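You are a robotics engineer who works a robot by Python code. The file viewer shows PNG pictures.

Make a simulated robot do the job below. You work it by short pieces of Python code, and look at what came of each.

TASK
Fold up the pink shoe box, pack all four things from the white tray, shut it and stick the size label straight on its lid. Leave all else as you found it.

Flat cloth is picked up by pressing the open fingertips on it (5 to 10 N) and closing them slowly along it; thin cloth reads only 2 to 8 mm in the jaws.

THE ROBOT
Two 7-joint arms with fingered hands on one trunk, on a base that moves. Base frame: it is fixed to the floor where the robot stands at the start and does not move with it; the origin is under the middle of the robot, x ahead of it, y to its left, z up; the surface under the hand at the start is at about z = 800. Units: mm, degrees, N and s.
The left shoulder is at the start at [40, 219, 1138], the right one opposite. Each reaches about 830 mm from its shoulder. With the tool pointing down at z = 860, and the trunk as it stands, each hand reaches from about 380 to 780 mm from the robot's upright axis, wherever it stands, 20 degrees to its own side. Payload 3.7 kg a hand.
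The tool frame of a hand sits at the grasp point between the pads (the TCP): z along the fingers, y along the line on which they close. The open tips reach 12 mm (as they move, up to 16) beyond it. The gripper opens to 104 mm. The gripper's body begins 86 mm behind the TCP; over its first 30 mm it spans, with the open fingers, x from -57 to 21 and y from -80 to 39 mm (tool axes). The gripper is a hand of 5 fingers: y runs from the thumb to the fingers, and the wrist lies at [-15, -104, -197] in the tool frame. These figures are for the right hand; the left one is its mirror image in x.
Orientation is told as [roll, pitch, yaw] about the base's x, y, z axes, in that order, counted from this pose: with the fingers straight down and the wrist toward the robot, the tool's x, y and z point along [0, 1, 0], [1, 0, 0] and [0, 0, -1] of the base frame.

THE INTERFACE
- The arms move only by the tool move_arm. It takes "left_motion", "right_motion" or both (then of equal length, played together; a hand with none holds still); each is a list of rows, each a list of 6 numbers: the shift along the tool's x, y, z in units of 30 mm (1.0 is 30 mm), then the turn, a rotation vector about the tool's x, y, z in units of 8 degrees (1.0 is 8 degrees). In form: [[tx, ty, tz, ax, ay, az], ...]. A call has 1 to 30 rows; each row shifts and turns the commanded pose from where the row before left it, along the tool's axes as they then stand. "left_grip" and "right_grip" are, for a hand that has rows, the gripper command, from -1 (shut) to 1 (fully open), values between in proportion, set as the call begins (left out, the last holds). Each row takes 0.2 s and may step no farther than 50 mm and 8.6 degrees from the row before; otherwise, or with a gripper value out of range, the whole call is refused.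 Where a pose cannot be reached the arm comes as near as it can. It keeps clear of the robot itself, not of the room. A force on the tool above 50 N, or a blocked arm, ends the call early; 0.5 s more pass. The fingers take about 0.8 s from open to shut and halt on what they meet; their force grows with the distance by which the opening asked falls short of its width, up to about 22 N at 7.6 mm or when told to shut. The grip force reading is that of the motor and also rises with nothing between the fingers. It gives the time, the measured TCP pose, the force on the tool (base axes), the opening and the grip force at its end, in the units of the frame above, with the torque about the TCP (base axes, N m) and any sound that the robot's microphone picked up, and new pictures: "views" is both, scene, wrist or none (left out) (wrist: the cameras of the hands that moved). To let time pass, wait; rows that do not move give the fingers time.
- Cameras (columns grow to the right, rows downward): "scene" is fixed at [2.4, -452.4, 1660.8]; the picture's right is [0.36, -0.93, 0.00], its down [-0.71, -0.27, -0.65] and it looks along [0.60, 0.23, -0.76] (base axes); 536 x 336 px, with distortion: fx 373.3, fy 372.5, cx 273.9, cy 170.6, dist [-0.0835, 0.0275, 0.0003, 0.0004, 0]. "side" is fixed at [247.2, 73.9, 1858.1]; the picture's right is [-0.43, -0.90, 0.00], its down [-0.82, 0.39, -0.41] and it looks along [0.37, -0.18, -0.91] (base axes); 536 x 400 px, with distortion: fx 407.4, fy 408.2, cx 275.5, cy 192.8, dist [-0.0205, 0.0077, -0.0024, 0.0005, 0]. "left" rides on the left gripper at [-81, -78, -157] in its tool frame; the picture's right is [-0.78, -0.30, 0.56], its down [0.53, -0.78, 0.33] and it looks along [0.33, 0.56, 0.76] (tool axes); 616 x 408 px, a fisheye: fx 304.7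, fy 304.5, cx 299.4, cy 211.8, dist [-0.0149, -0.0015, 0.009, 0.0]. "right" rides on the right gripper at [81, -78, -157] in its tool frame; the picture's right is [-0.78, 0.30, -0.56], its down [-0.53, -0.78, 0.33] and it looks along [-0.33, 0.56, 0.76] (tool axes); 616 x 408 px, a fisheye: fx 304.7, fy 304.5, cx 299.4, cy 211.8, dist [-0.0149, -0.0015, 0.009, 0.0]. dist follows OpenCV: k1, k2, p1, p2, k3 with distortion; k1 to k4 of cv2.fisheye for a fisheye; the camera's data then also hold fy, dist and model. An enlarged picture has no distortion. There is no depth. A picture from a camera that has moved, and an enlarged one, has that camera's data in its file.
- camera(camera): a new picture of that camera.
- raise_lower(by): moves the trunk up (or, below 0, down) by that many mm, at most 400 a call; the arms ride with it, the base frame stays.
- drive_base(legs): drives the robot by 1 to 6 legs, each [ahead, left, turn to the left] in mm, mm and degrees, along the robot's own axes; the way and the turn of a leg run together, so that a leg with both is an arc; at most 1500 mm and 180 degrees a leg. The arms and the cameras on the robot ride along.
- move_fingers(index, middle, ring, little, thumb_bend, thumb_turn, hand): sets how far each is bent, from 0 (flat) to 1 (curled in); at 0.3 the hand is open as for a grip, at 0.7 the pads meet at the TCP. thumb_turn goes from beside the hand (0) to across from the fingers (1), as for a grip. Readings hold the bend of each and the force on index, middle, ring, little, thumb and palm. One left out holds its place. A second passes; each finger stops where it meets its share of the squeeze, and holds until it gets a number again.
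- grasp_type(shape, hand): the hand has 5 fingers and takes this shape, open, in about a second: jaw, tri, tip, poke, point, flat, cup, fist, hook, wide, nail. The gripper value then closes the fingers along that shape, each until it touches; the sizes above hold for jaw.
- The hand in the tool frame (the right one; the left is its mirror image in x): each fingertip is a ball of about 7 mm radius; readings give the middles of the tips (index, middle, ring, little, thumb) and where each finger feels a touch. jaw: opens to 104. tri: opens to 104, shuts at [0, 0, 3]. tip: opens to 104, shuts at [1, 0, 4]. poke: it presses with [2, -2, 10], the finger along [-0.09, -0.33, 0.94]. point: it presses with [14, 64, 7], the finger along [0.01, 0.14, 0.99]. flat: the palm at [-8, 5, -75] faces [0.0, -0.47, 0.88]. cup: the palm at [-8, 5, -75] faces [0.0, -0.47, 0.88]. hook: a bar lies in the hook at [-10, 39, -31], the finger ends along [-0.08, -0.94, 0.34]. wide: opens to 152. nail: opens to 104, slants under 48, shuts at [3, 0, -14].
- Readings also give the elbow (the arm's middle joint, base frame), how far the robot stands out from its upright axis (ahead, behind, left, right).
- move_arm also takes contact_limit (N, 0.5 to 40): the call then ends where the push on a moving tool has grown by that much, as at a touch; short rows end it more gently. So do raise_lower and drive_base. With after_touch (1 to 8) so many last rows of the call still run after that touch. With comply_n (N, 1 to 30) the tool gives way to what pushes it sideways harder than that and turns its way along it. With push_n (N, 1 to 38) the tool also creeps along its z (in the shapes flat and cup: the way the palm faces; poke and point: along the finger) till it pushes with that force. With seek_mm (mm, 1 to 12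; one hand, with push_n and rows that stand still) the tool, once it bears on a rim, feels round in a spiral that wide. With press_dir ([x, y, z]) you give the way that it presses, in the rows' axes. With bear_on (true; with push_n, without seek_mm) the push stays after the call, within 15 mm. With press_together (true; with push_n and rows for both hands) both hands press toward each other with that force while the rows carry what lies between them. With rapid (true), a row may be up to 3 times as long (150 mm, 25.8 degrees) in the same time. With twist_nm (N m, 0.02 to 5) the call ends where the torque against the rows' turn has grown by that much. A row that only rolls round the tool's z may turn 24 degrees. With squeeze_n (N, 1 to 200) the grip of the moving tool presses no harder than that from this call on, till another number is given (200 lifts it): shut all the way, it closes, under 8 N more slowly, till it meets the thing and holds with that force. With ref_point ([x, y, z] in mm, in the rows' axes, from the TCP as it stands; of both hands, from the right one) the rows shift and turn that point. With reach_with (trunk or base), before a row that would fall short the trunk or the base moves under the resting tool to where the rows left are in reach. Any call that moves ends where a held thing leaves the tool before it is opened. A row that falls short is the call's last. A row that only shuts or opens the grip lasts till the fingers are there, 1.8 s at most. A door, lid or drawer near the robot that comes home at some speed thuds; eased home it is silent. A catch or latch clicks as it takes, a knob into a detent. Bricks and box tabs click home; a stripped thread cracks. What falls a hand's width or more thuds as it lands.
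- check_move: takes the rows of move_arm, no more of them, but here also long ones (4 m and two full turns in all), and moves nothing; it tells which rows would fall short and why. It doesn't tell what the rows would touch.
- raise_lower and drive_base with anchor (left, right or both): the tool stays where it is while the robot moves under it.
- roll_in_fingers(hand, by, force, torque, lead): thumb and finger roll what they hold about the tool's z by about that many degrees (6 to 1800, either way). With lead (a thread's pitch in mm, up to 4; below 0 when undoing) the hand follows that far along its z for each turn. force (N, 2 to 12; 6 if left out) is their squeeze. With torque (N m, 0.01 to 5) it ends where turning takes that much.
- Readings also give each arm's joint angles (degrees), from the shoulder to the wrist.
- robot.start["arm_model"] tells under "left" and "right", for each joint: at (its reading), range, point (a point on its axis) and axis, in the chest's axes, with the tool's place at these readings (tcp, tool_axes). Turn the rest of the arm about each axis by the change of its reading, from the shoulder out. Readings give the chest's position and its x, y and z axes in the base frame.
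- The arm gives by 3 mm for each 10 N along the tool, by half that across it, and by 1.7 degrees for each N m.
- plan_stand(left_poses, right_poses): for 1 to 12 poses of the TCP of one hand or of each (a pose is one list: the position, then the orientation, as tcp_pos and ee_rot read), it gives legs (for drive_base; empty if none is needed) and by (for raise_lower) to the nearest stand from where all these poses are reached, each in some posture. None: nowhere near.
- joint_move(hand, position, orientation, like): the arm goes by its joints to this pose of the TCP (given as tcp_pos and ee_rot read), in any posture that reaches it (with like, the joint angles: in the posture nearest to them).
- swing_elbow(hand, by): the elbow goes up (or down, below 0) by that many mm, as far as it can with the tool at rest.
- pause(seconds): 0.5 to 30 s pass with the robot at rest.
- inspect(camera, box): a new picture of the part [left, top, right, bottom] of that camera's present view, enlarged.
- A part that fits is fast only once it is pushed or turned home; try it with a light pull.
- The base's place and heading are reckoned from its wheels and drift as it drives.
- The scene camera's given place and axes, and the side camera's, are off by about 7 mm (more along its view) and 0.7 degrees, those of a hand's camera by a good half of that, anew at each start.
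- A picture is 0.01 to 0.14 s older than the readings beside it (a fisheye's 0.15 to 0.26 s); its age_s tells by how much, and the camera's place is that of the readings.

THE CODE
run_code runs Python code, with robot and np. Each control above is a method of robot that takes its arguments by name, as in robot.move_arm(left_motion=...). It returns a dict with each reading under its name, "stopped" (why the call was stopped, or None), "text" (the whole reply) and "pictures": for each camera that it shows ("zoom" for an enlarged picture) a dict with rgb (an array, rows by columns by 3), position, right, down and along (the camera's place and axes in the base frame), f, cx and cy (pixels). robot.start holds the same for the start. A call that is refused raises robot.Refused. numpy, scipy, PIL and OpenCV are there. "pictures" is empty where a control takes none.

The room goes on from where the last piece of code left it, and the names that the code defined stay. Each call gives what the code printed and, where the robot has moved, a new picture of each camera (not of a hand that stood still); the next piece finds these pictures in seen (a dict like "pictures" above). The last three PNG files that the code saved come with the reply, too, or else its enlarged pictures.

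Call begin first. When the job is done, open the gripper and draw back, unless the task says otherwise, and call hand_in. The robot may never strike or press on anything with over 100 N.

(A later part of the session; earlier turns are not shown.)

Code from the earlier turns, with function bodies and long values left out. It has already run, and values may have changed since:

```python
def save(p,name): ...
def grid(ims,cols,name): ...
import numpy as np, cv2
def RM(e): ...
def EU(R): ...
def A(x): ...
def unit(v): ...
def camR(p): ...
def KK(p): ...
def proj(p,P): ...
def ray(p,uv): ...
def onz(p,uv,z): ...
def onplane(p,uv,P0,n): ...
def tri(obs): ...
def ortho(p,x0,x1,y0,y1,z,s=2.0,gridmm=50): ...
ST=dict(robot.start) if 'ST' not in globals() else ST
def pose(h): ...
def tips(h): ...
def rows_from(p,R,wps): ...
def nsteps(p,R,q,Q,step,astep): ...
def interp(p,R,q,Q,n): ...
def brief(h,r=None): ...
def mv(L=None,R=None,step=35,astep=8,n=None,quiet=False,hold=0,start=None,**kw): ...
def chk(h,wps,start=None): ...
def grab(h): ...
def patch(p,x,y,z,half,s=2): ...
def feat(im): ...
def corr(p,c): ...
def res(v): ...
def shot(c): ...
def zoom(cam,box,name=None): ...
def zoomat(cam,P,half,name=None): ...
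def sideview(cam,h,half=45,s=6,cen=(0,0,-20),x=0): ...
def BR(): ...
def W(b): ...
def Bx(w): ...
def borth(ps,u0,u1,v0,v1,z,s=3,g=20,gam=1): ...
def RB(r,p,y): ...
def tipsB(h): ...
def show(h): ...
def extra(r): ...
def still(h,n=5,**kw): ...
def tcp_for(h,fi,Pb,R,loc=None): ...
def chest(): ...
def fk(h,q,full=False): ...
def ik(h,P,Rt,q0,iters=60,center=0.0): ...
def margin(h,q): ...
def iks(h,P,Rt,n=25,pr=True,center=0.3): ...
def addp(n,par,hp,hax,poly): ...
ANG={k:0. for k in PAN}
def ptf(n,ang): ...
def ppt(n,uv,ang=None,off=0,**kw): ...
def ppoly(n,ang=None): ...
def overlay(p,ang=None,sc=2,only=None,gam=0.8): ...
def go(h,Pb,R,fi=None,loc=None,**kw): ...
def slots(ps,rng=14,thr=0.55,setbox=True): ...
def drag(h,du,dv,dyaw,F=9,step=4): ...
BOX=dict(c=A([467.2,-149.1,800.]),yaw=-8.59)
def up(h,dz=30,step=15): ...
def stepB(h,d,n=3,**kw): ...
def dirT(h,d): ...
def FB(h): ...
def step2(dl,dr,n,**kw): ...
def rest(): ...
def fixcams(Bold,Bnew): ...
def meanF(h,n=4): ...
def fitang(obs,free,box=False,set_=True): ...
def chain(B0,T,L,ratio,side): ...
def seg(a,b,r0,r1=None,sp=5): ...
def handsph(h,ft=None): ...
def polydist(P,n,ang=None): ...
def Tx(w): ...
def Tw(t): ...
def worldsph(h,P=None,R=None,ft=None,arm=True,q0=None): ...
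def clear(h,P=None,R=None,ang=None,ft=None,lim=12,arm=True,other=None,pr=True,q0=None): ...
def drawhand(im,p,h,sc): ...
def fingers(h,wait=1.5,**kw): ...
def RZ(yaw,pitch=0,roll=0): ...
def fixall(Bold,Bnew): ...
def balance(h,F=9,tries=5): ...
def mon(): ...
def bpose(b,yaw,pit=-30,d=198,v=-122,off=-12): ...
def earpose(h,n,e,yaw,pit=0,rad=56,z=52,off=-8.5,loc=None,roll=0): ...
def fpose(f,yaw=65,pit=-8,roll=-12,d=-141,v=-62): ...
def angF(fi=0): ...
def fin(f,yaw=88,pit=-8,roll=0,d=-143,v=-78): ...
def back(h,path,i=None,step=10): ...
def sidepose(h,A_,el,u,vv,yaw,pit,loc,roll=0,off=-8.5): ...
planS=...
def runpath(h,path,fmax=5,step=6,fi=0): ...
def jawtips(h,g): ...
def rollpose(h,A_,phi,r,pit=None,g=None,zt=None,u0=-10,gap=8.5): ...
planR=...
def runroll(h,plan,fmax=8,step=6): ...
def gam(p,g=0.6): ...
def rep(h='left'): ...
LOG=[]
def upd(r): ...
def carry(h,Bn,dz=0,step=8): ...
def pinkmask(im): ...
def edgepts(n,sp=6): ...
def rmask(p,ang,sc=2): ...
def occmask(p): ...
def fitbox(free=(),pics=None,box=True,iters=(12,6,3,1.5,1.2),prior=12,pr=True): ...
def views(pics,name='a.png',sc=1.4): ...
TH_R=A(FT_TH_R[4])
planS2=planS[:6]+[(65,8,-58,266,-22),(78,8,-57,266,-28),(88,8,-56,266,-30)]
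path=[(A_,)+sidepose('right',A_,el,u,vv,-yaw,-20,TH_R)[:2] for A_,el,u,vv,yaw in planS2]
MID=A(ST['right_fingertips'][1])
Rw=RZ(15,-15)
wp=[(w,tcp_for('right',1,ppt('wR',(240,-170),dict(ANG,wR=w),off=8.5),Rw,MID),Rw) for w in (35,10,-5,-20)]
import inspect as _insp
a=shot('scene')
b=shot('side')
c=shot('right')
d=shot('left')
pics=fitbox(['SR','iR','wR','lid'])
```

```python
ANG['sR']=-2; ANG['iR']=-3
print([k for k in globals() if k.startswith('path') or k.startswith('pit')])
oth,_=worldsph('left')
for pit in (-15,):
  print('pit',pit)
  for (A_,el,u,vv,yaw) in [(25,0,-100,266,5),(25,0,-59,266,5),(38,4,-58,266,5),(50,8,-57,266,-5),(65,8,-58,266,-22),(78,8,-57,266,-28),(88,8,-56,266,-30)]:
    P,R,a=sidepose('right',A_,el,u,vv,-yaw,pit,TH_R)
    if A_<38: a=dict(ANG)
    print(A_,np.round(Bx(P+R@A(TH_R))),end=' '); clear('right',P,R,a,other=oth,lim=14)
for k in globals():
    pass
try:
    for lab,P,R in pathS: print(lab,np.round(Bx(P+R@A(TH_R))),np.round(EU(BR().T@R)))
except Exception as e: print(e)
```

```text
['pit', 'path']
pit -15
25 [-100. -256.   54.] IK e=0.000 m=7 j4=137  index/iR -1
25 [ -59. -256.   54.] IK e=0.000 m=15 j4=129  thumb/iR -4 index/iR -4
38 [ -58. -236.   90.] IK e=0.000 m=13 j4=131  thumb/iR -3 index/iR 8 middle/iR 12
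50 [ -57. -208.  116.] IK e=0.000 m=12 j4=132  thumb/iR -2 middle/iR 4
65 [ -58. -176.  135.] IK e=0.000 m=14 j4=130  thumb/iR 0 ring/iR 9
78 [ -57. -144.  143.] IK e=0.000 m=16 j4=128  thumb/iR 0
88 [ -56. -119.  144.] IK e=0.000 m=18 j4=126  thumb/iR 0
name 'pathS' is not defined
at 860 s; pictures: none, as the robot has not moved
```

```python
print(pit)
for e in path:
    try:
        lab,P,R=e; print(lab,np.round(Bx(P+R@A(TH_R))),np.round(EU(BR().T@R)))
    except Exception as ex: print(ex)
for yaw,pit_,roll in [(5,-15,0),(0,-15,0),(-5,-15,0),(0,-25,0),(0,-15,10),(-10,-20,0)]:
  print(yaw,pit_,roll)
  for u in (-105,-58):
    P,R,a=sidepose('right',33,-2,u,266,yaw,pit_,TH_R,roll=roll)
    print('  ',np.round(Bx(P+R@A(TH_R))),end=' '); clear('right',P,R,dict(ANG),other=oth,lim=16)
```

```text
-15
-1 [ -65. -271.  -10.] [  0. -20. -20.]
5 [ -64. -272.   10.] [  0. -20. -20.]
12 [ -61. -268.   35.] [  0. -20. -16.]
22 [ -58. -257.   62.] [ -0. -20. -12.]
35 [ -57. -237.   90.] [ -0. -20.  -5.]
50 [ -56. -210.  116.] [  0. -20.   5.]
65 [ -57. -177.  135.] [  0. -20.  22.]
78 [ -56. -146.  143.] [  0. -20.  28.]
88 [ -55. -121.  144.] [  0. -20.  30.]
5 -15 0
   [-105. -249.   68.] IK e=0.000 m=5 j4=139  middle/iR -8 index/iR 6 ring/iR 14
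   [ -58. -249.   68.] IK e=0.000 m=15 j4=129  middle/iR -8 thumb/iR -1 index/iR 6 ring/iR 12
0 -15 0
   [-105. -249.   68.] IK e=0.000 m=5 j4=139  index/iR 0 middle/iR 3
   [ -58. -249.   68.] IK e=0.000 m=14 j4=130  thumb/iR -1 index/iR 0 middle/iR 3
-5 -15 0
   [-105. -249.   68.] IK e=0.000 m=5 j4=139  index/iR -5 middle/iR 13
   [ -58. -249.   68.] IK e=0.000 m=14 j4=130  index/iR -5 thumb/iR -1 middle/iR 11
0 -25 0
   [-105. -249.   68.] IK e=0.000 m=3 j4=141  middle/iR 16
   [ -58. -249.   68.] IK e=0.000 m=11 j4=133  thumb/iR 3 middle/iR 13
0 -15 10
   [-105. -249.   68.] IK e=0.000 m=6 j4=138  index/iR -3 middle/iR 8
   [ -58. -249.   68.] IK e=0.000 m=15 j4=129  index/iR -3 thumb/iR -1 middle/iR 7
-10 -20 0
   [-105. -249.   68.] IK e=0.000 m=4 j4=140  index/iR 8
   [ -58. -249.   68.] IK e=0.000 m=13 j4=131  thumb/iR 1 index/iR 5
at 860 s; pictures: none, as the robot has not moved
```

```python
h='right'
path=[]
def sp(A_,el,u,vv,yaw,pit_):
    P,R,a=sidepose('right',A_,el,u,vv,yaw,pit_,TH_R); return (f'{A_}/{u}',P,R)
R=RZ(-2,-25)
path.append(('a',tcp_for(h,4,[-102,-255,135],R,TH_R),R))
path+= [sp(33,-2,-102,266,-2,-25),sp(33,-2,-80,266,-2,-25),sp(33,-2,-58,266,-2,-25),sp(42,4,-57,266,0,-23),sp(52,8,-57,266,7,-20),sp(65,8,-58,266,22,-20),sp(78,8,-57,266,28,-20),sp(88,8,-56,266,30,-20)]
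for lab,P,R in path[:4]: print(lab,end=' '); clear(h,P,R,dict(ANG),other=oth,lim=12)
i=runpath(h,path,fmax=5,step=8,fi=4); print(i)
```

```text
a IK e=0.073 m=0 j4=144  
33/-102 IK e=0.000 m=4 j4=140  
33/-80 IK e=0.000 m=7 j4=137  
33/-58 IK e=0.000 m=11 j4=133  thumb/iR 3
  > right hand out of reach, approached as far as the arm can: row 3 (row 3: joint 4 at its end (1 is at the shoulder); short by 7.0 mm and 4.0 degrees)
a [ -96.4 -257.1  151.7] [-0.1  0.3  0. ] [0.0, 0.1, 0.0, 0.0, 0.1, 0.0] | o [-0.4 -0.1 12.4]
33/-102 [-103.9 -250.1   68.7] [-0.   0.1  0.3] [0.0, 0.0, 0.0, 0.0, 0.1, 0.0] | o [-0.5 -0.9 12.6]
33/-80 [ -80.9 -248.    68.6] [-0.9 -0.4  0.5] [0.0, 0.0, 0.1, 0.0, 0.0, 0.0] | o [ 0.3 -0.4 13.3]
33/-58 [ -57.2 -249.2   67.5] [-0.7 -0.1 -0.2] [0.1, 0.0, 0.0, 0.0, 0.1, 0.0] | o [-0.   0.6 12.6]
42/-57 [ -57.8 -229.9   97.2] [-0.9  0.1  0.5] [0.1, 0.1, 0.1, 0.1, 0.3, 0.0] | o [-0.4  0.4 13.5]
52/-57 [ -56.6 -204.   118.9] [-0.8 -0.9 -0.9] [0.1, 0.0, 0.1, 0.1, 0.6, 0.0] | o [-1.5 -0.1 13.4]
65/-58 [ -58.6 -174.   134.3] [ 0.7 -1.1 -0.3] [0.0, 0.0, 0.0, 0.0, 0.8, 0.1] | o [ 0.2 -0.2 12.6]
78/-57 [ -57.9 -145.5  143.8] [0.1 0.  0.7] [0.0, 0.1, 0.0, 0.0, 0.8, 0.0] | o [ 0.3 -1.1 12.5]
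88/-56 [ -56.4 -119.1  144.3] [-0.3 -1.5 -1.1] [0.1, 0.0, 0.0, 0.0, 1.2, 0.1] | o [-1.1 -0.7 13.2]
None
at 874 s; pictures: scene, right, side
```

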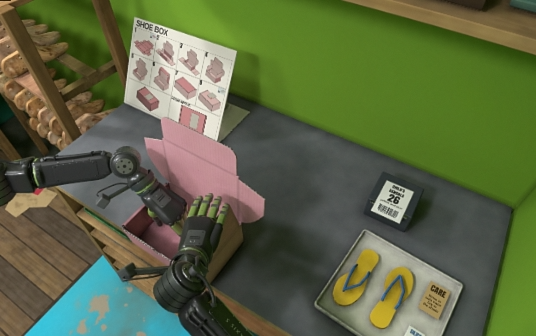

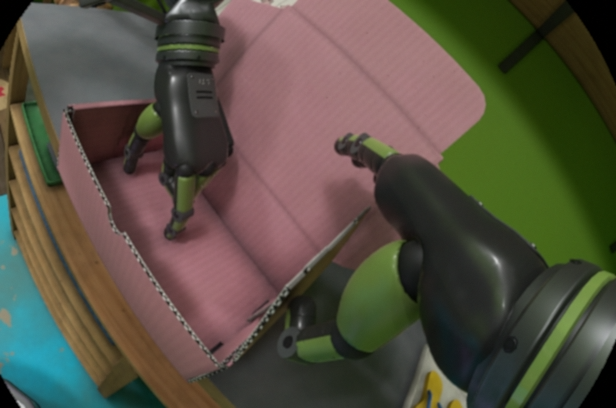

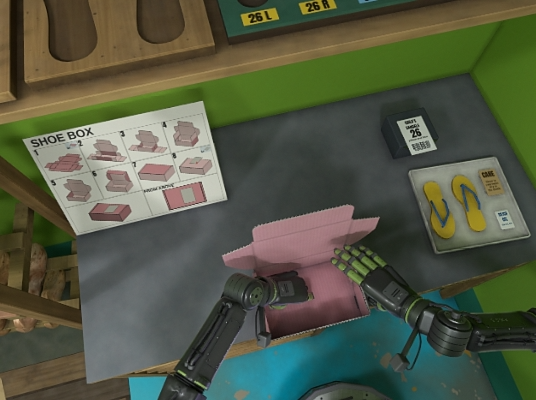

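```python
mv(R=[(P,R) for _,P,R in path[-2:4:-1]],step=12,quiet=True,hold=2)
print(tipsB('right')[4],ST['right_finger forces'])
R=RZ(7,-20)
go('right',[-57,-270,120],R,loc=TH_R,step=20)
ANG['SR']=58; ANG['sR']=0; ANG['iR']=0
P,Rr,a,g,ft,pit_=rollpose('right',**planR[0]); print(np.round(Bx(P)),g)
clear('right',P,Rr,dict(ANG),ft=ft,other=oth,lim=20)
print(np.round(fk('right',ST['right_joint angles'])[0]) if 0 else ST['right_joint angles'])
for s in planR:
    P,Rr,a,g,ft,pit_=rollpose('right',**s); print(s['A_'],s['phi'],np.round(Bx(P)),round(g,2),round(pit_),end=' '); clear('right',P,Rr,a,ft=ft,other=oth,lim=8)
rest()
pics=fitbox(['SR','iR','wR','lid','eFR','eBR']); views(pics)
```

```text
[ -57.6 -202.8  121. ] [0.0, 0.0, 0.0, 0.0, 0.0, 0.0]
[ -10. -259.   79.] 0.5
IK e=0.000 m=45 j4=70  middle/iR 12 ring/iR 12 index/iR 15
[43.9, 64.4, -54.8, 134.7, 21.5, -68.1, 64.8]
50 0 [ -10. -259.   79.] 0.5 -40 IK e=0.000 m=45 j4=70  ring/iR -8 index/iR -7 middle/iR -7 little/iR -2
70 8 [ -10. -210.  111.] 0.5 -38 IK e=0.000 m=34 j4=80  middle/iR -3 ring/iR -0 index/iR 0 little/iR 6
90 18 [ -10. -152.  121.] 0.5 -35 IK e=0.000 m=41 j4=85  middle/iR 0 index/iR 0 ring/iR 2
90 40 [ -10. -131.  111.] 0.5 -35 IK e=0.000 m=44 j4=86  middle/iR 0 index/iR 0 ring/iR 3
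90 60 [ -10. -116.   99.] 0.4 -33 IK e=0.000 m=46 j4=86  middle/iR 0 index/iR 0 ring/iR 4
90 80 [ -10. -103.   85.] 0.17 -32 IK e=0.000 m=47 j4=85  middle/iR 0 index/iR 0 thumb/SR 2 thumb/eFR 2 ring/iR 4
90 95 [ -10. -100.   77.] 0.1 -23 IK e=0.000 m=50 j4=87  middle/iR 0 index/iR 0 thumb/SR 1 thumb/eFR 1 ring/iR 4 thumb/sR 6
90 110 [-10. -99.  70.] 0.0 -12 IK e=0.000 m=49 j4=88  middle/iR 0 thumb/SR 0 index/iR 0 thumb/eFR 1 ring/iR 4 thumb/sR 4
90 125 [ -10. -101.   62.] -0.1 -3 IK e=0.000 m=46 j4=88  thumb/SR 0 middle/iR 0 thumb/eFR 0 index/iR 0 thumb/sR 3 ring/iR 4
90 140 [ -10. -104.   53.] -0.25 1 IK e=0.000 m=45 j4=87  thumb/SR 0 middle/iR 0 thumb/eFR 0 index/iR 0 thumb/sR 2 ring/iR 4 thumb/iR 8
90 155 [ -10. -109.   44.] -0.45 3 IK e=0.000 m=44 j4=87  thumb/SR 0 middle/iR 0 index/iR 0 thumb/eFR 0 thumb/sR 2 ring/iR 3
90 168 [ -10. -114.   39.] -0.64 4 IK e=0.000 m=44 j4=87  thumb/SR 0 middle/iR 0 index/iR 0 thumb/eFR 0 thumb/sR 1 ring/iR 2 middle/eBR 4 ring/eBR 5 little/iR 7
90 180 [ -10. -119.   36.] -0.83 4 IK e=0.000 m=44 j4=87  ring/eBR -5 middle/eBR -2 little/eBR -1 thumb/SR 0 middle/iR 0 index/iR 0 thumb/eFR 0 thumb/sR 1 ring/iR 2
box T [-101.9   56.2] yaw rel -1.1 {'SR': 54.7, 'iR': 4.2, 'wR': -2.2, 'lid': -4.6, 'eFR': 88.0, 'eBR': 96.2} n 838 med res 1.16
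at 878 s; pictures: scene, right, side, a.png
```

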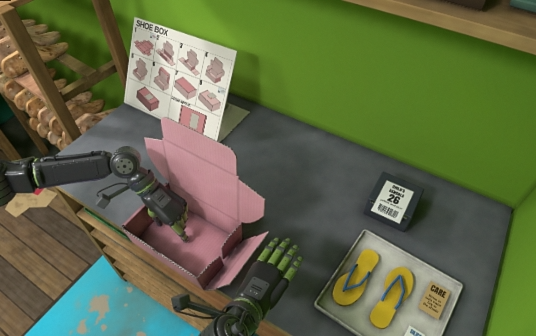

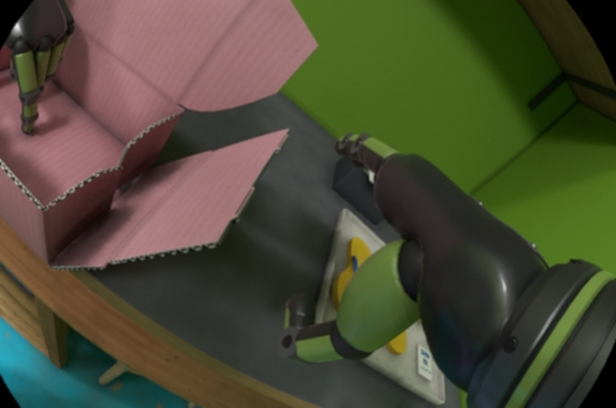

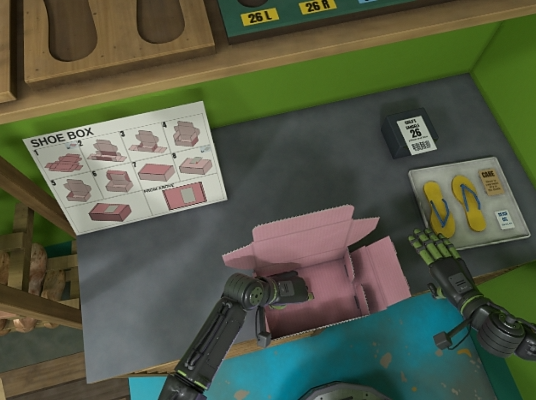

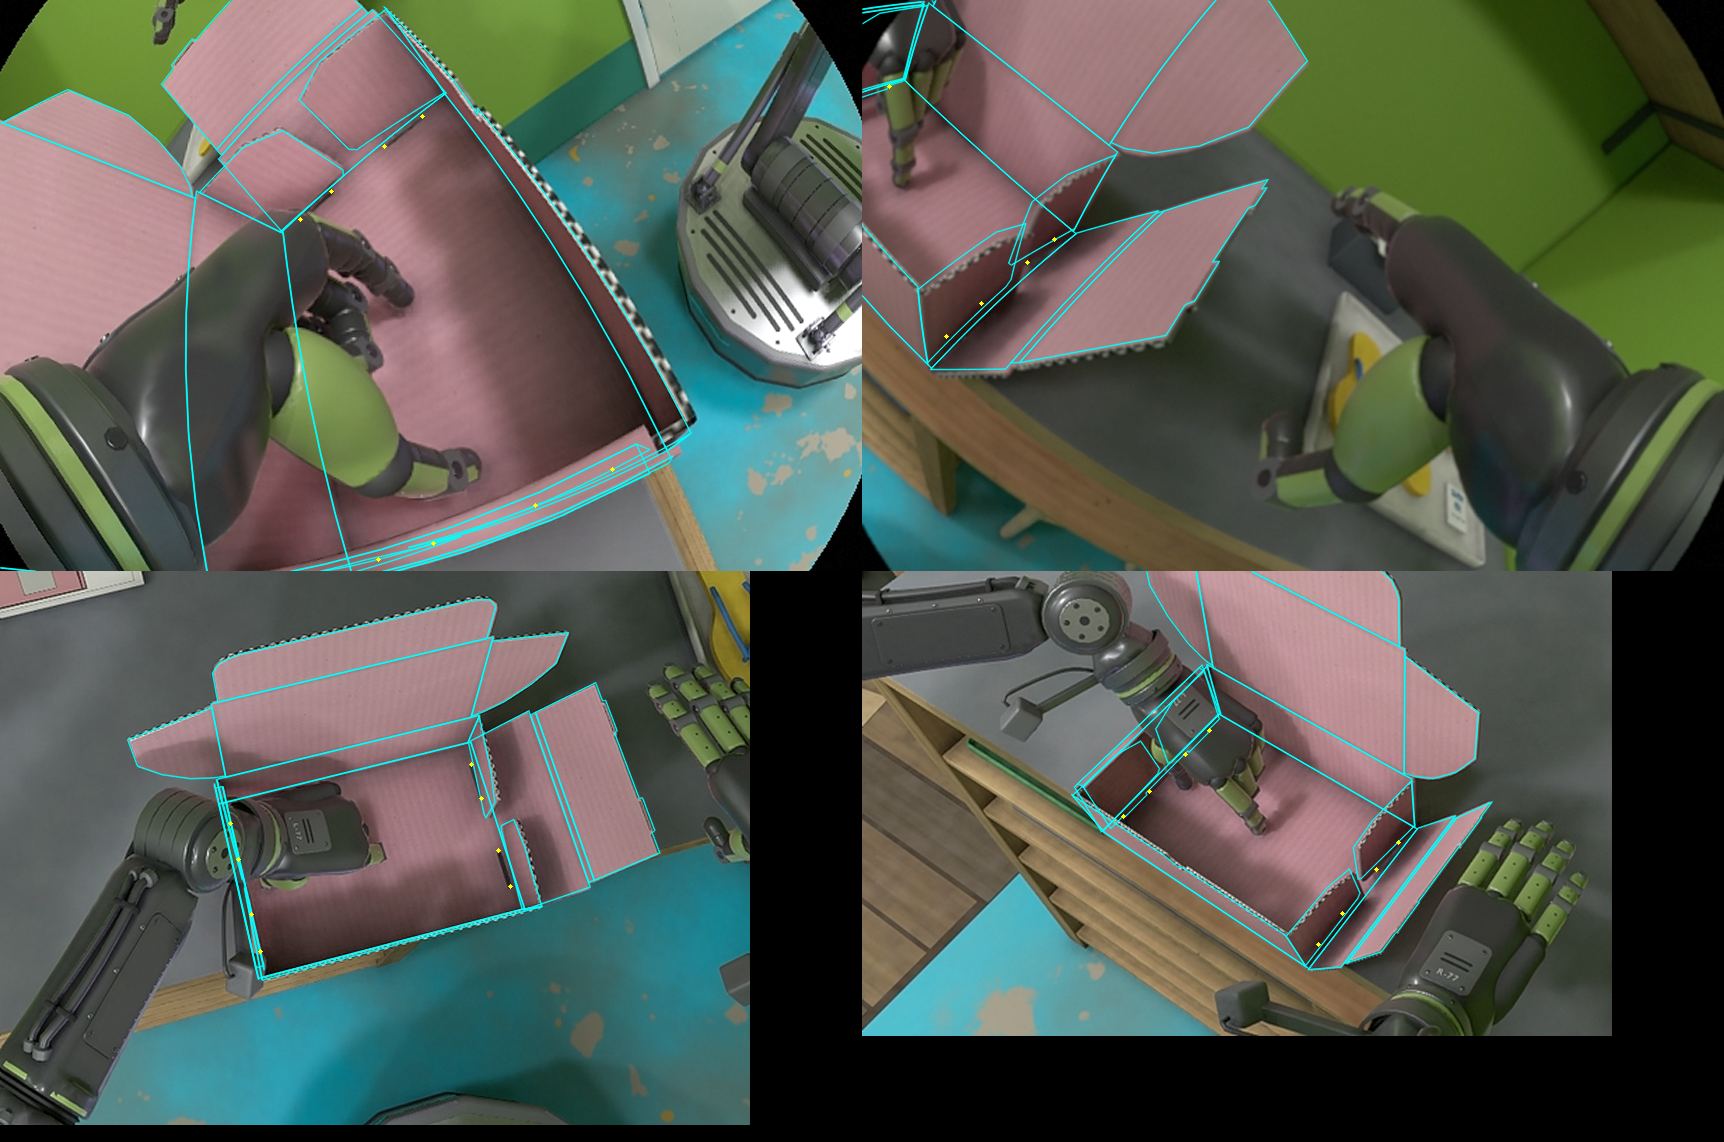

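```python
BOX['c']=W([-1.2,0,0]); ANG['eBR']=98
h='right'
go(h,[-10,-310,150],RZ(20,-20),step=25)
r=upd(robot.grasp_type(shape='jaw',hand='right')); extra(r)
P,Rr,a,g,ft,pit_=rollpose('right',**planR[0])
P0=P+BR()@A([0,-30,0])
print(chk('right',[(P0+A([0,0,50]),Rr),(P0,Rr)]))
mv(R=(P0+A([0,0,50]),Rr),right_grip=g,step=25,quiet=True)
upd(robot.pause(seconds=1.5))
mv(R=(P0,Rr),right_grip=g,step=12,quiet=True,hold=2)
show('right'); print(ST['right_joint angles'])
clear('right',other=oth,lim=25)
```

```text
every row is in reach
right fingertips at the last pose, as now bent (base frame): [[306.0, -309.0, 915.0], [323.0, -311.0, 914.0], [340.0, -314.0, 921.0], [353.0, -333.0, 934.0], [295.0, -399.0, 840.0]]
{'stopped': None, 'text': 'every row is in reach\nright fingertips at the last pose, as now bent (base frame): [[306.0, -309.0, 915.0], [323.0, -311.0, 914.0], [340.0, -314.0, 921.0], [353.0, -333.0, 934.0], [295.0, -399.0, 840.0]]', 'every row is in reach': '', 'right fingertips at the last pose, as now bent (base frame)': [[306.0, -309.0, 915.0], [323.0, -311.0, 914.0], [340.0, -314.0, 921.0], [353.0, -333.0, 934.0], [295.0, -399.0, 840.0]], 'pictures': {}}
right tcpB [ -10.8 -289.8   79.4] rotB [  0.  -40.   89.9] FB [ 1.2 -0.5  0.3] ff [0.  0.1 0.  0.  0.1 0.1] 
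   tipsB [[-15.7, -252.0, 105.0], [0.3, -251.6, 105.3], [16.2, -253.8, 109.3], [30.9, -262.8, 121.6], [-11.0, -323.9, 47.4]]
[46.3, 52.4, -48.8, 67.1, 143.1, -80.5, -94.1]
IK e=0.000 m=21 j4=66
at 885 s; pictures: scene, right, side
```

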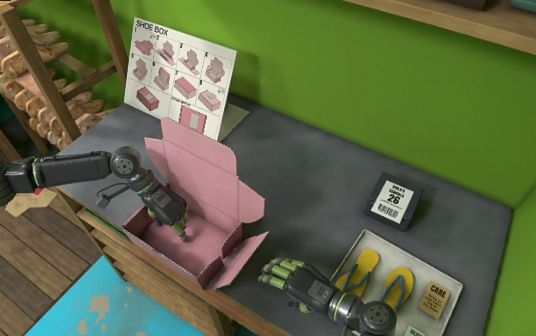

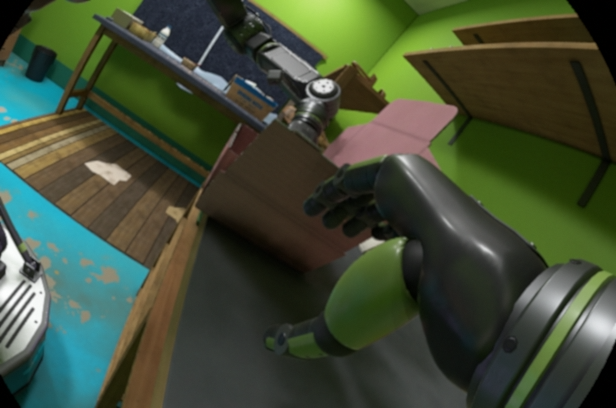

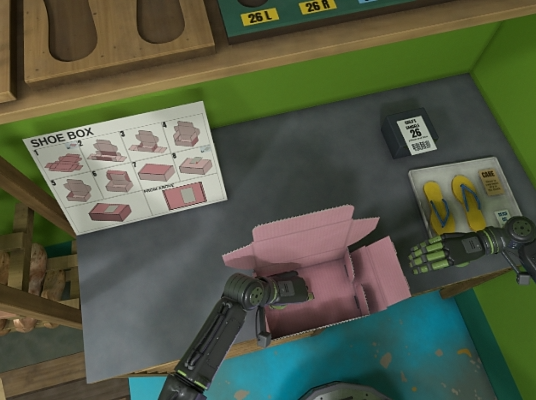

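```python
wps=[rollpose('right',**s)[:2] for s in planR]
r=chk('right',wps); print(ST['right_elbow'] if 'right_elbow' in ST else [k for k in ST if 'elbow' in k])
if 'every row is in reach' in r['text']:
    i=runroll('right',planR[:7]); print(i, ST['right_joint angles'])
```

```text
every row is in reach
right fingertips at the last pose, as now bent (base frame): [[342.0, -143.0, 828.0], [358.0, -147.0, 828.0], [374.0, -149.0, 832.0], [389.0, -150.0, 847.0], [329.0, -235.0, 836.0]]
[-15.0, -526.0, 1002.3]
50 0 mid [-220.3  105. ] th [-292.6   47.1] F [-0.6 -0.1 -1.1] [0.0, 0.0, 0.0, 0.0, 0.0, 0.0] | o [-0.7  1.2 13.7]
70 8 mid [-171.6  134.5] th [-246.    79.3] F [-0.5 -0.  -0.1] [0.1, 0.3, 0.0, 0.0, 0.1, 0.1] | o [-0.   0.7 13. ]
90 18 mid [-110.9  144. ] th [-187.6   92.1] F [ 0.2 -1.1  0. ] [1.0, 0.0, 0.0, 0.0, 0.0, 0.1] | o [-0.3  0.5 12.9]
90 40 mid [-91.8 132. ] th [-169.1   80.9] F [-0.1 -1.   1.9] [1.2, 0.7, 0.1, 0.0, 0.1, 0.0] | o [ 0.5  0.2 14.1]
90 60 mid [-76.7 122. ] th [-150.2   73.4] F [ 0.4 -0.8  0.8] [0.0, 1.7, 0.0, 0.1, 0.1, 0.0] | o [ 1.2  0.7 13.3]
90 80 mid [-68.4 100.8] th [-133.4   60.8] F [ 0.1 -0.8  1.3] [0.0, 1.8, 0.0, 0.0, 0.0, 0.1] | o [-0.1 -0.2 13.7]
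90 95 mid [-65.9  88.5] th [-132.2   62.2] F [ 0.1 -2.2  2.7] [0.2, 1.5, 0.0, 0.0, 1.0, 0.0] | o [ 0.5  0.2 14. ]
None [60.4, 39.8, -66.6, 87.1, 117.7, -54.5, -62.4]
at 899 s; pictures: scene, right, side
```

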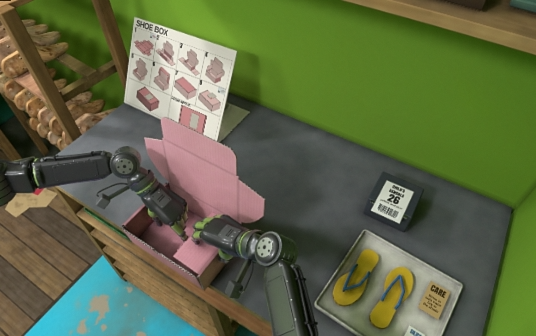

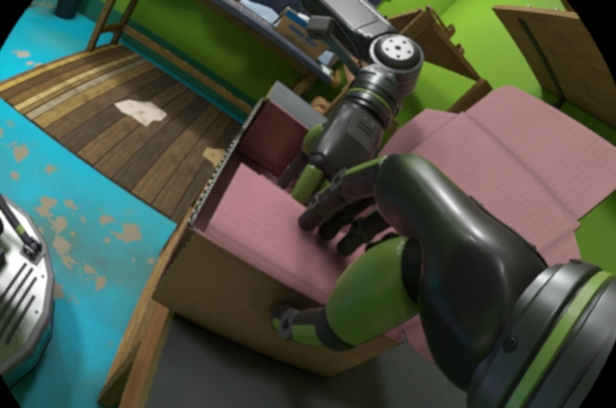

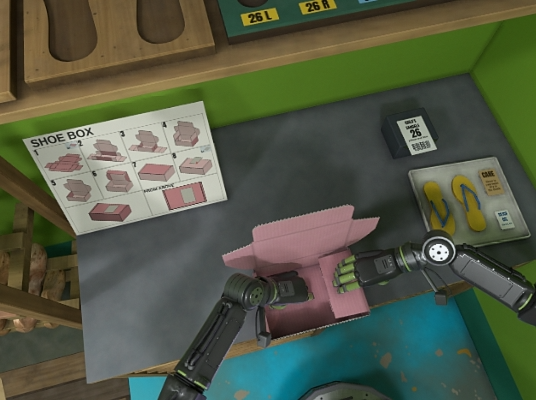

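```python
i=runroll('right',planR[7:12]); print(i); rep('right')
```

```text
90 110 mid [-64.2  73.1] th [-131.7   59.1] F [ 1.4 -1.3  3.3] [0.4, 1.1, 0.0, 0.1, 1.9, 0.0] | o [ 0.3  0.8 13.9]
90 125 mid [-68.6  60.3] th [-132.3   57.3] F [-0.  -2.9  2.9] [0.6, 1.3, 0.0, 0.0, 2.1, 0.0] | o [-1.3  0.7 13.8]
90 140 mid [-79.7  48. ] th [-131.2   50.1] F [ 0.  -1.7  3.7] [1.3, 0.8, 0.1, 0.0, 4.1, 0.0] | o [ 0.1  0.4 13.7]
90 155 mid [-88.4  38. ] th [-131.9   41.5] F [-0.5 -1.5  3.2] [1.3, 0.1, 0.0, 0.0, 2.6, 0.1] | o [ 0.8 -0.8 13.5]
90 168 mid [-97.5  34.8] th [-130.   38.] F [ 0.7 -4.5  5.6] [5.0, 1.6, 0.6, 0.1, 11.2, 0.0] | o [ 0.4  0.9 13.5]
None
idx [-97.8  35.1] mid [-97.5  34.8] th [-130.   38.] F [ 0.7 -4.5  5.6] [5.0, 1.6, 0.6, 0.1, 11.2, 0.0] op 21.5
at 906 s; pictures: scene, right, side
```

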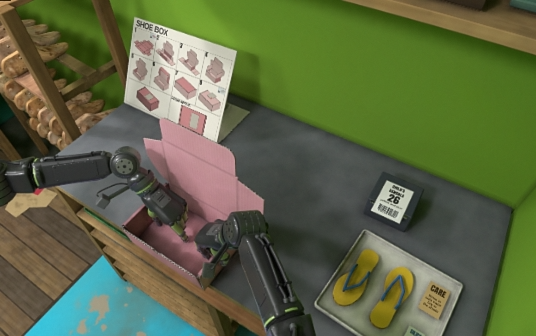

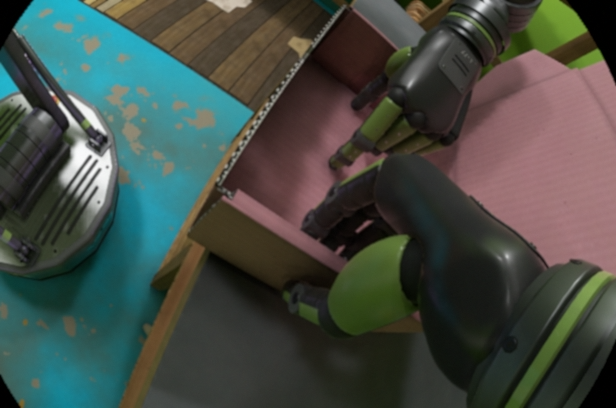

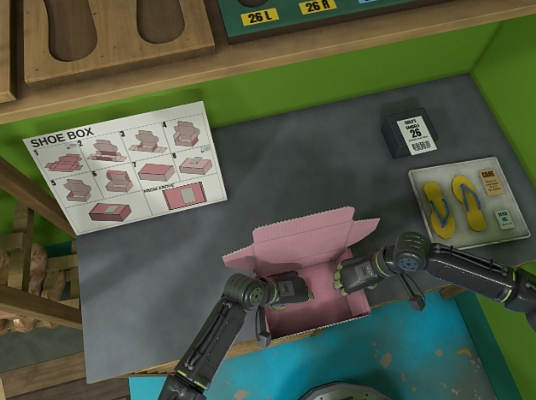

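```python
h='right'
stepB(h,[0,0,3],1,quiet=True) if 'quiet' in _insp.signature(stepB).parameters else stepB(h,[0,0,3],1)
rep(h)
for g,dv in [(-0.74,2.5),(-0.83,2),(-0.92,1.5),(-1,1)]:
    r=stepB(h,[0,-dv,0],2,right_grip=g); still(h,3); rep(h); print('   o',FB('left'))
```

```text
idx [-97.7  34.9] mid [-97.4  34.6] th [-129.8   38. ] F [ 0.1 -3.4  0.2] [4.5, 1.8, 0.4, 0.0, 9.8, 0.0] op 21.2
idx [-100.6   35.1] mid [-100.9   34.9] th [-131.4   37.8] F [ 1.3 -1.6  0.1] [4.2, 1.8, 1.1, 0.0, 9.1, 0.0] op 17.3
   o [-0.8  0.5 13.7]
idx [-106.4   36.1] mid [-105.7   36.2] th [-131.2   38.5] F [ 0.7 -1.7  0.3] [6.3, 2.6, 1.8, 0.0, 13.2, 0.0] op 14.4
   o [-1.   1.2 13. ]
idx [-110.7   35.4] mid [-110.2   36.5] th [-130.6   38.2] F [-0.1 -1.4  0.5] [6.1, 3.0, 1.4, 0.1, 12.8, 0.1] op 9.4
   o [ 0.6  1.  13.4]
idx [-112.3   34.7] mid [-111.2   36.5] th [-131.    38.1] F [-0.8  3.9  0.5] [10.2, 5.0, 2.4, 1.3, 16.1, 0.0] op 8.0
   o [ 0.3  1.1 14. ]
at 914 s; pictures: scene, right, side
```

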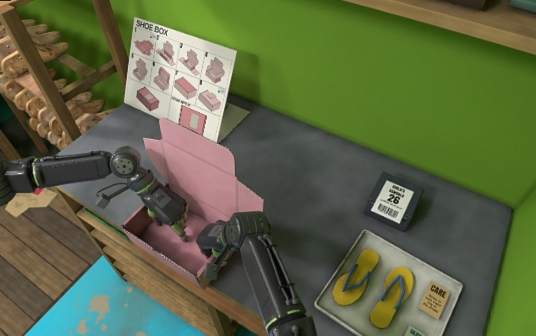

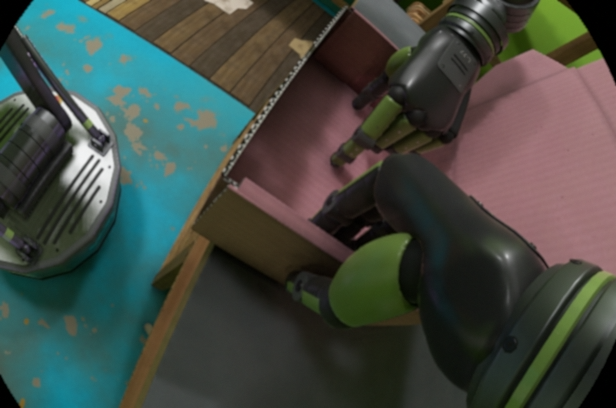

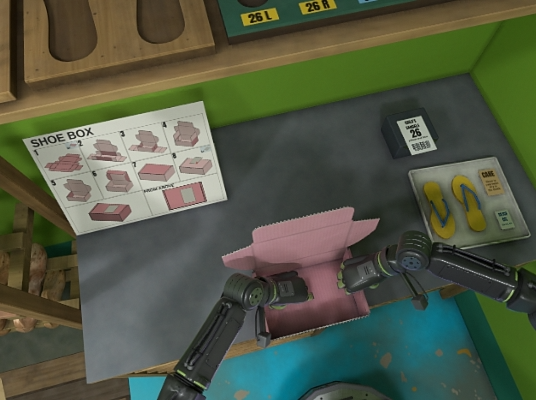

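```python
for k in range(4):
    stepB(h,[0,0,-2],2); rep(h)
    if FB(h)[2]>10: break
stepB(h,[0,0,4],2); rep(h)
for g in (-0.9,-0.8,-0.6,-0.3):
    still(h,4,right_grip=g); rep(h)
```

```text
idx [-112.3   34.4] mid [-111.1   36.3] th [-130.9   37.8] F [-0.6  2.2  2.6] [10.6, 5.0, 2.5, 1.4, 16.7, 0.1] op 8.0
idx [-112.3   34.3] mid [-111.1   36.2] th [-130.9   37.7] F [-0.5  2.5  3.5] [10.6, 4.9, 2.7, 1.4, 17.0, 0.0] op 8.0
idx [-111.2   35.2] mid [-110.1   37.1] th [-129.9   38.7] F [-2.4  0.4  7.9] [10.5, 5.0, 2.5, 1.0, 17.7, 0.0] op 7.9
idx [-110.7   36. ] mid [-110.4   37.3] th [-129.6   38.6] F [-1.9 -0.4 10. ] [10.3, 4.9, 2.1, 0.9, 18.3, 0.0] op 7.4
idx [-111.6   35.9] mid [-110.    37.9] th [-129.8   39. ] F [-2.4  1.6  4.5] [10.5, 4.9, 2.2, 1.6, 17.3, 0.0] op 7.3
idx [-110.8   34.5] mid [-111.9   36.5] th [-132.1   37.9] F [-0.4  0.3 -0.6] [4.3, 2.0, 0.8, 0.9, 8.2, 0.0] op 8.3
idx [-110.3   34.9] mid [-110.3   35.8] th [-133.3   37.1] F [-0.3  0.4 -0.2] [0.5, 0.3, 0.1, 0.0, 1.0, 0.1] op 9.0
idx [-103.7   34.5] mid [-103.9   34.1] th [-140.8   37.2] F [0.3 0.1 0.8] [0.0, 0.1, 0.1, 0.0, 0.0, 0.0] op 20.8
idx [-96.7  34.3] mid [-95.7  33.4] th [-147.5   38.4] F [-0.2  0.3 -0.1] [0.1, 0.0, 0.0, 0.1, 0.0, 0.1] op 36.6
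at 923 s; pictures: scene, right, side
```

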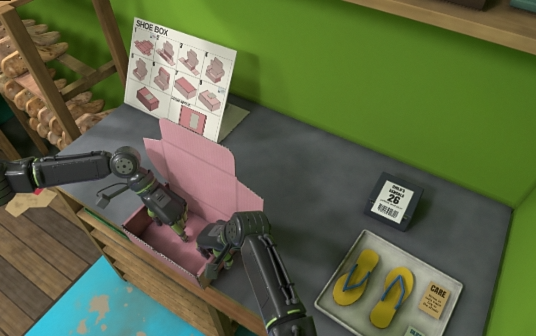

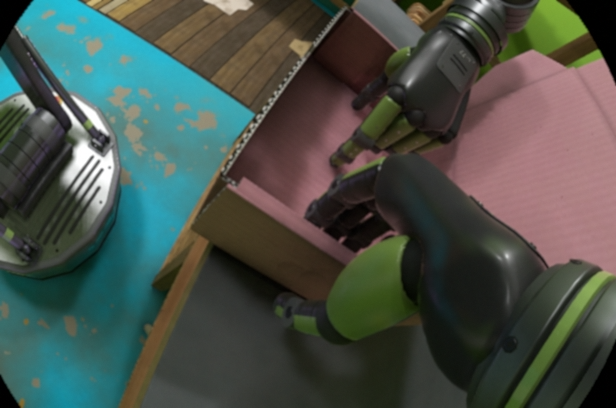

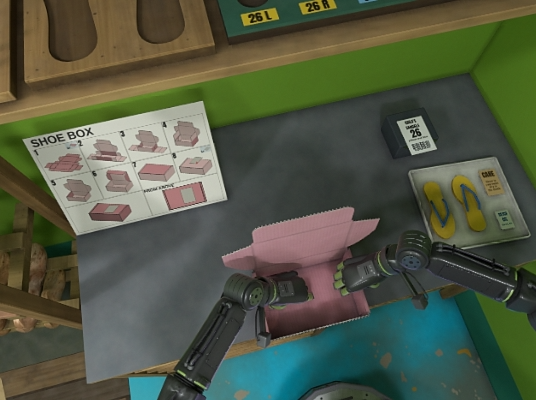

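```python
go('right',[-10,-123,140],RZ(90,4),step=15,right_grip=-0.3)
rest()
p=zoomat('left',W([0,-115,20]),120); q=shot('left')
save(gam(p['rgb']),'a.png')
p=zoomat('side',W([0,-100,20]),130); save(gam(p['rgb']),'b.png')
```

```text
at 926 s; pictures: scene, right, side, a.png, b.png
```

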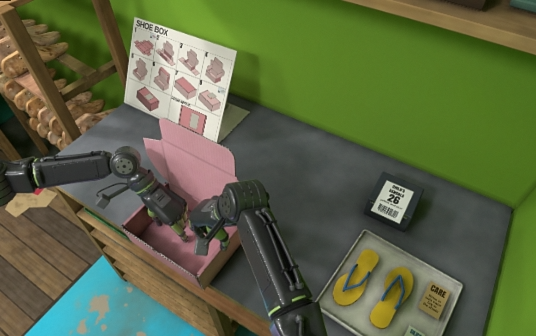

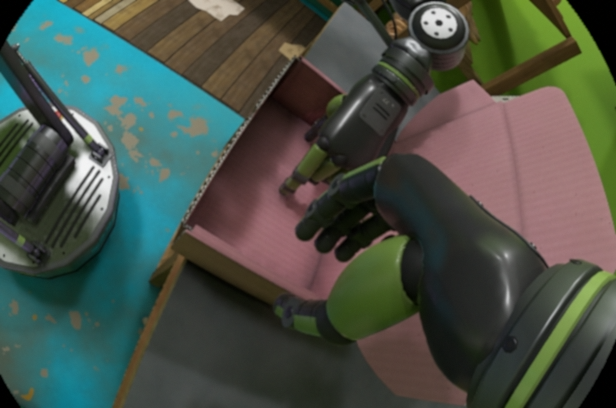

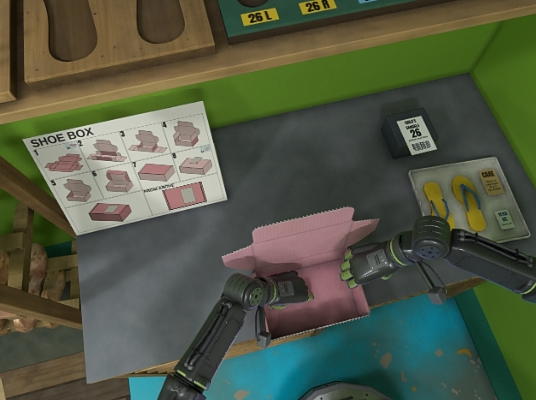

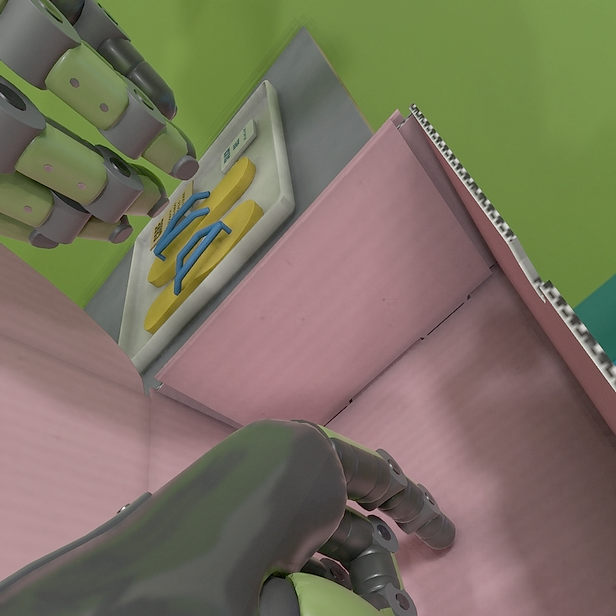

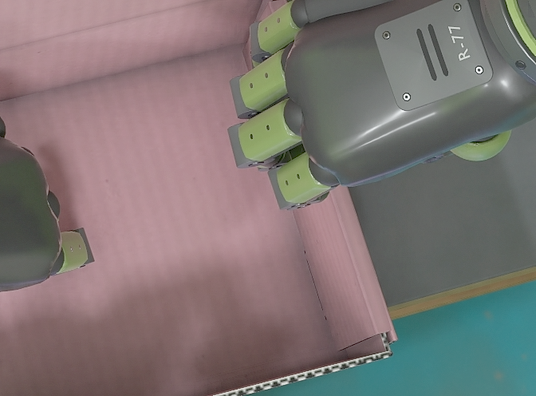

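```python
for i,t in enumerate(LOG):
    for l in t.split('\n'):
        if any(w in l.lower() for w in('sound','click','thud','crack','heard','microphone')): print(i,len(LOG),l)
print(LOG[-3])
p=zoomat('left',W([-40,-115,4]),40); save(gam(p['rgb']),'a.png')
p=zoomat('left',W([35,-115,4]),40); save(gam(p['rgb']),'b.png')
p=zoomat('side',W([-40,-115,4]),50); save(gam(p['rgb']),'c.png')
```

```text
11 155 heard: click, click
12 155 heard: click, click
taken
at 926 s; pictures: a.png, b.png, c.png
```

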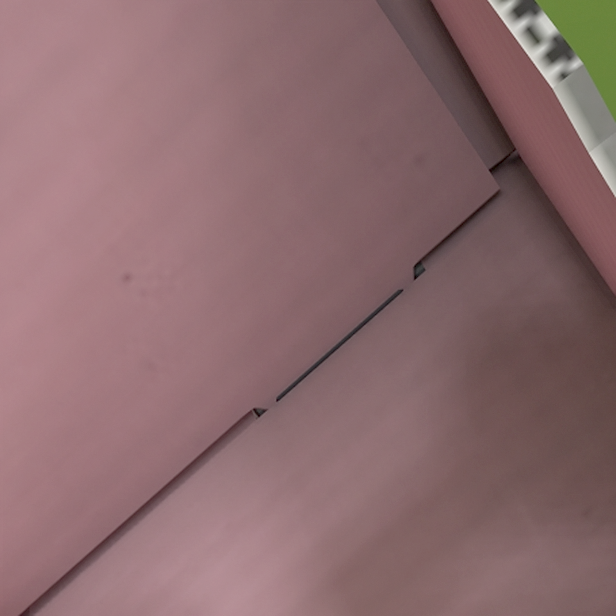

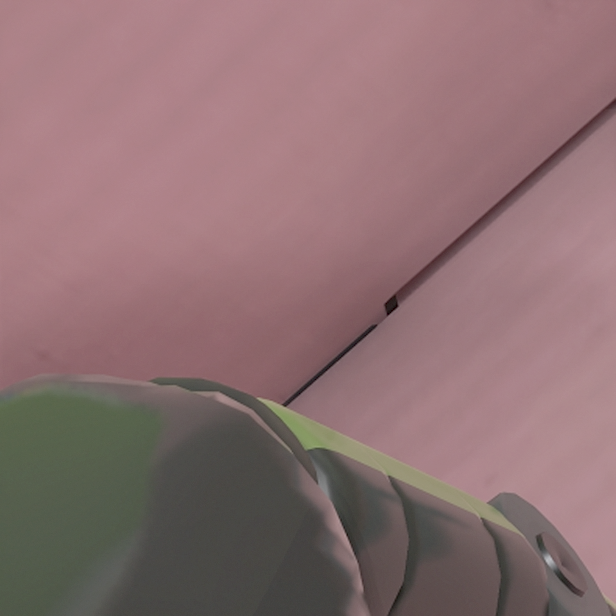

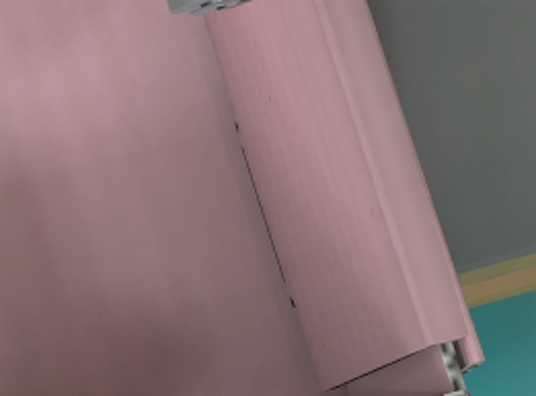

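```python
for i in range(9,14): print(i,LOG[i][:60].replace('\n',' | '))
p=zoomat('right',W([-40,115,4]),40); save(gam(p['rgb']),'a.png')
p=zoomat('left',W([-40,115,4]),60); save(gam(p['rgb']),'b.png')
for i in range(len(LOG)-22,len(LOG)):
    ex=[l for l in LOG[i].split('\n') if not l.startswith(('left_','right_','trunk travel','robot x','stands out','chest ','left joints allow','right joints allow'))]
    print(i,ex)
```

```text
9 clock: 765.2 | left_tcp_pos: [380.0, 16.3, 841.9] | left_ee_rot:
10 clock: 765.6 | left_tcp_pos: [379.9, 16.2, 842.0] | left_ee_rot:
11 clock: 767.1 | left_tcp_pos: [381.6, 17.7, 840.6] | left_ee_rot:
12 clock: 769.7 | left_tcp_pos: [380.4, 18.7, 838.4] | left_ee_rot:
13 clock: 771.2 | left_tcp_pos: [380.7, 19.4, 837.6] | left_ee_rot:
138 ['clock: 912.1']
139 ['clock: 913.5']
140 ['clock: 914.1']
141 ['clock: 914.7']
142 ['clock: 915.2']
143 ['clock: 915.8']
144 ['clock: 916.3']
145 ['clock: 917.0']
146 ['clock: 919.1']
147 ['clock: 920.3']
148 ['clock: 921.5']
149 ['clock: 922.9']
150 ['clock: 925.3']
151 ['clock: 925.8']
152 ['taken']
153 ['taken']
154 ['taken']
155 ['taken']
156 ['taken']
157 ['taken']
158 ['taken']
159 ['taken']
at 926 s; pictures: a.png, b.png
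```

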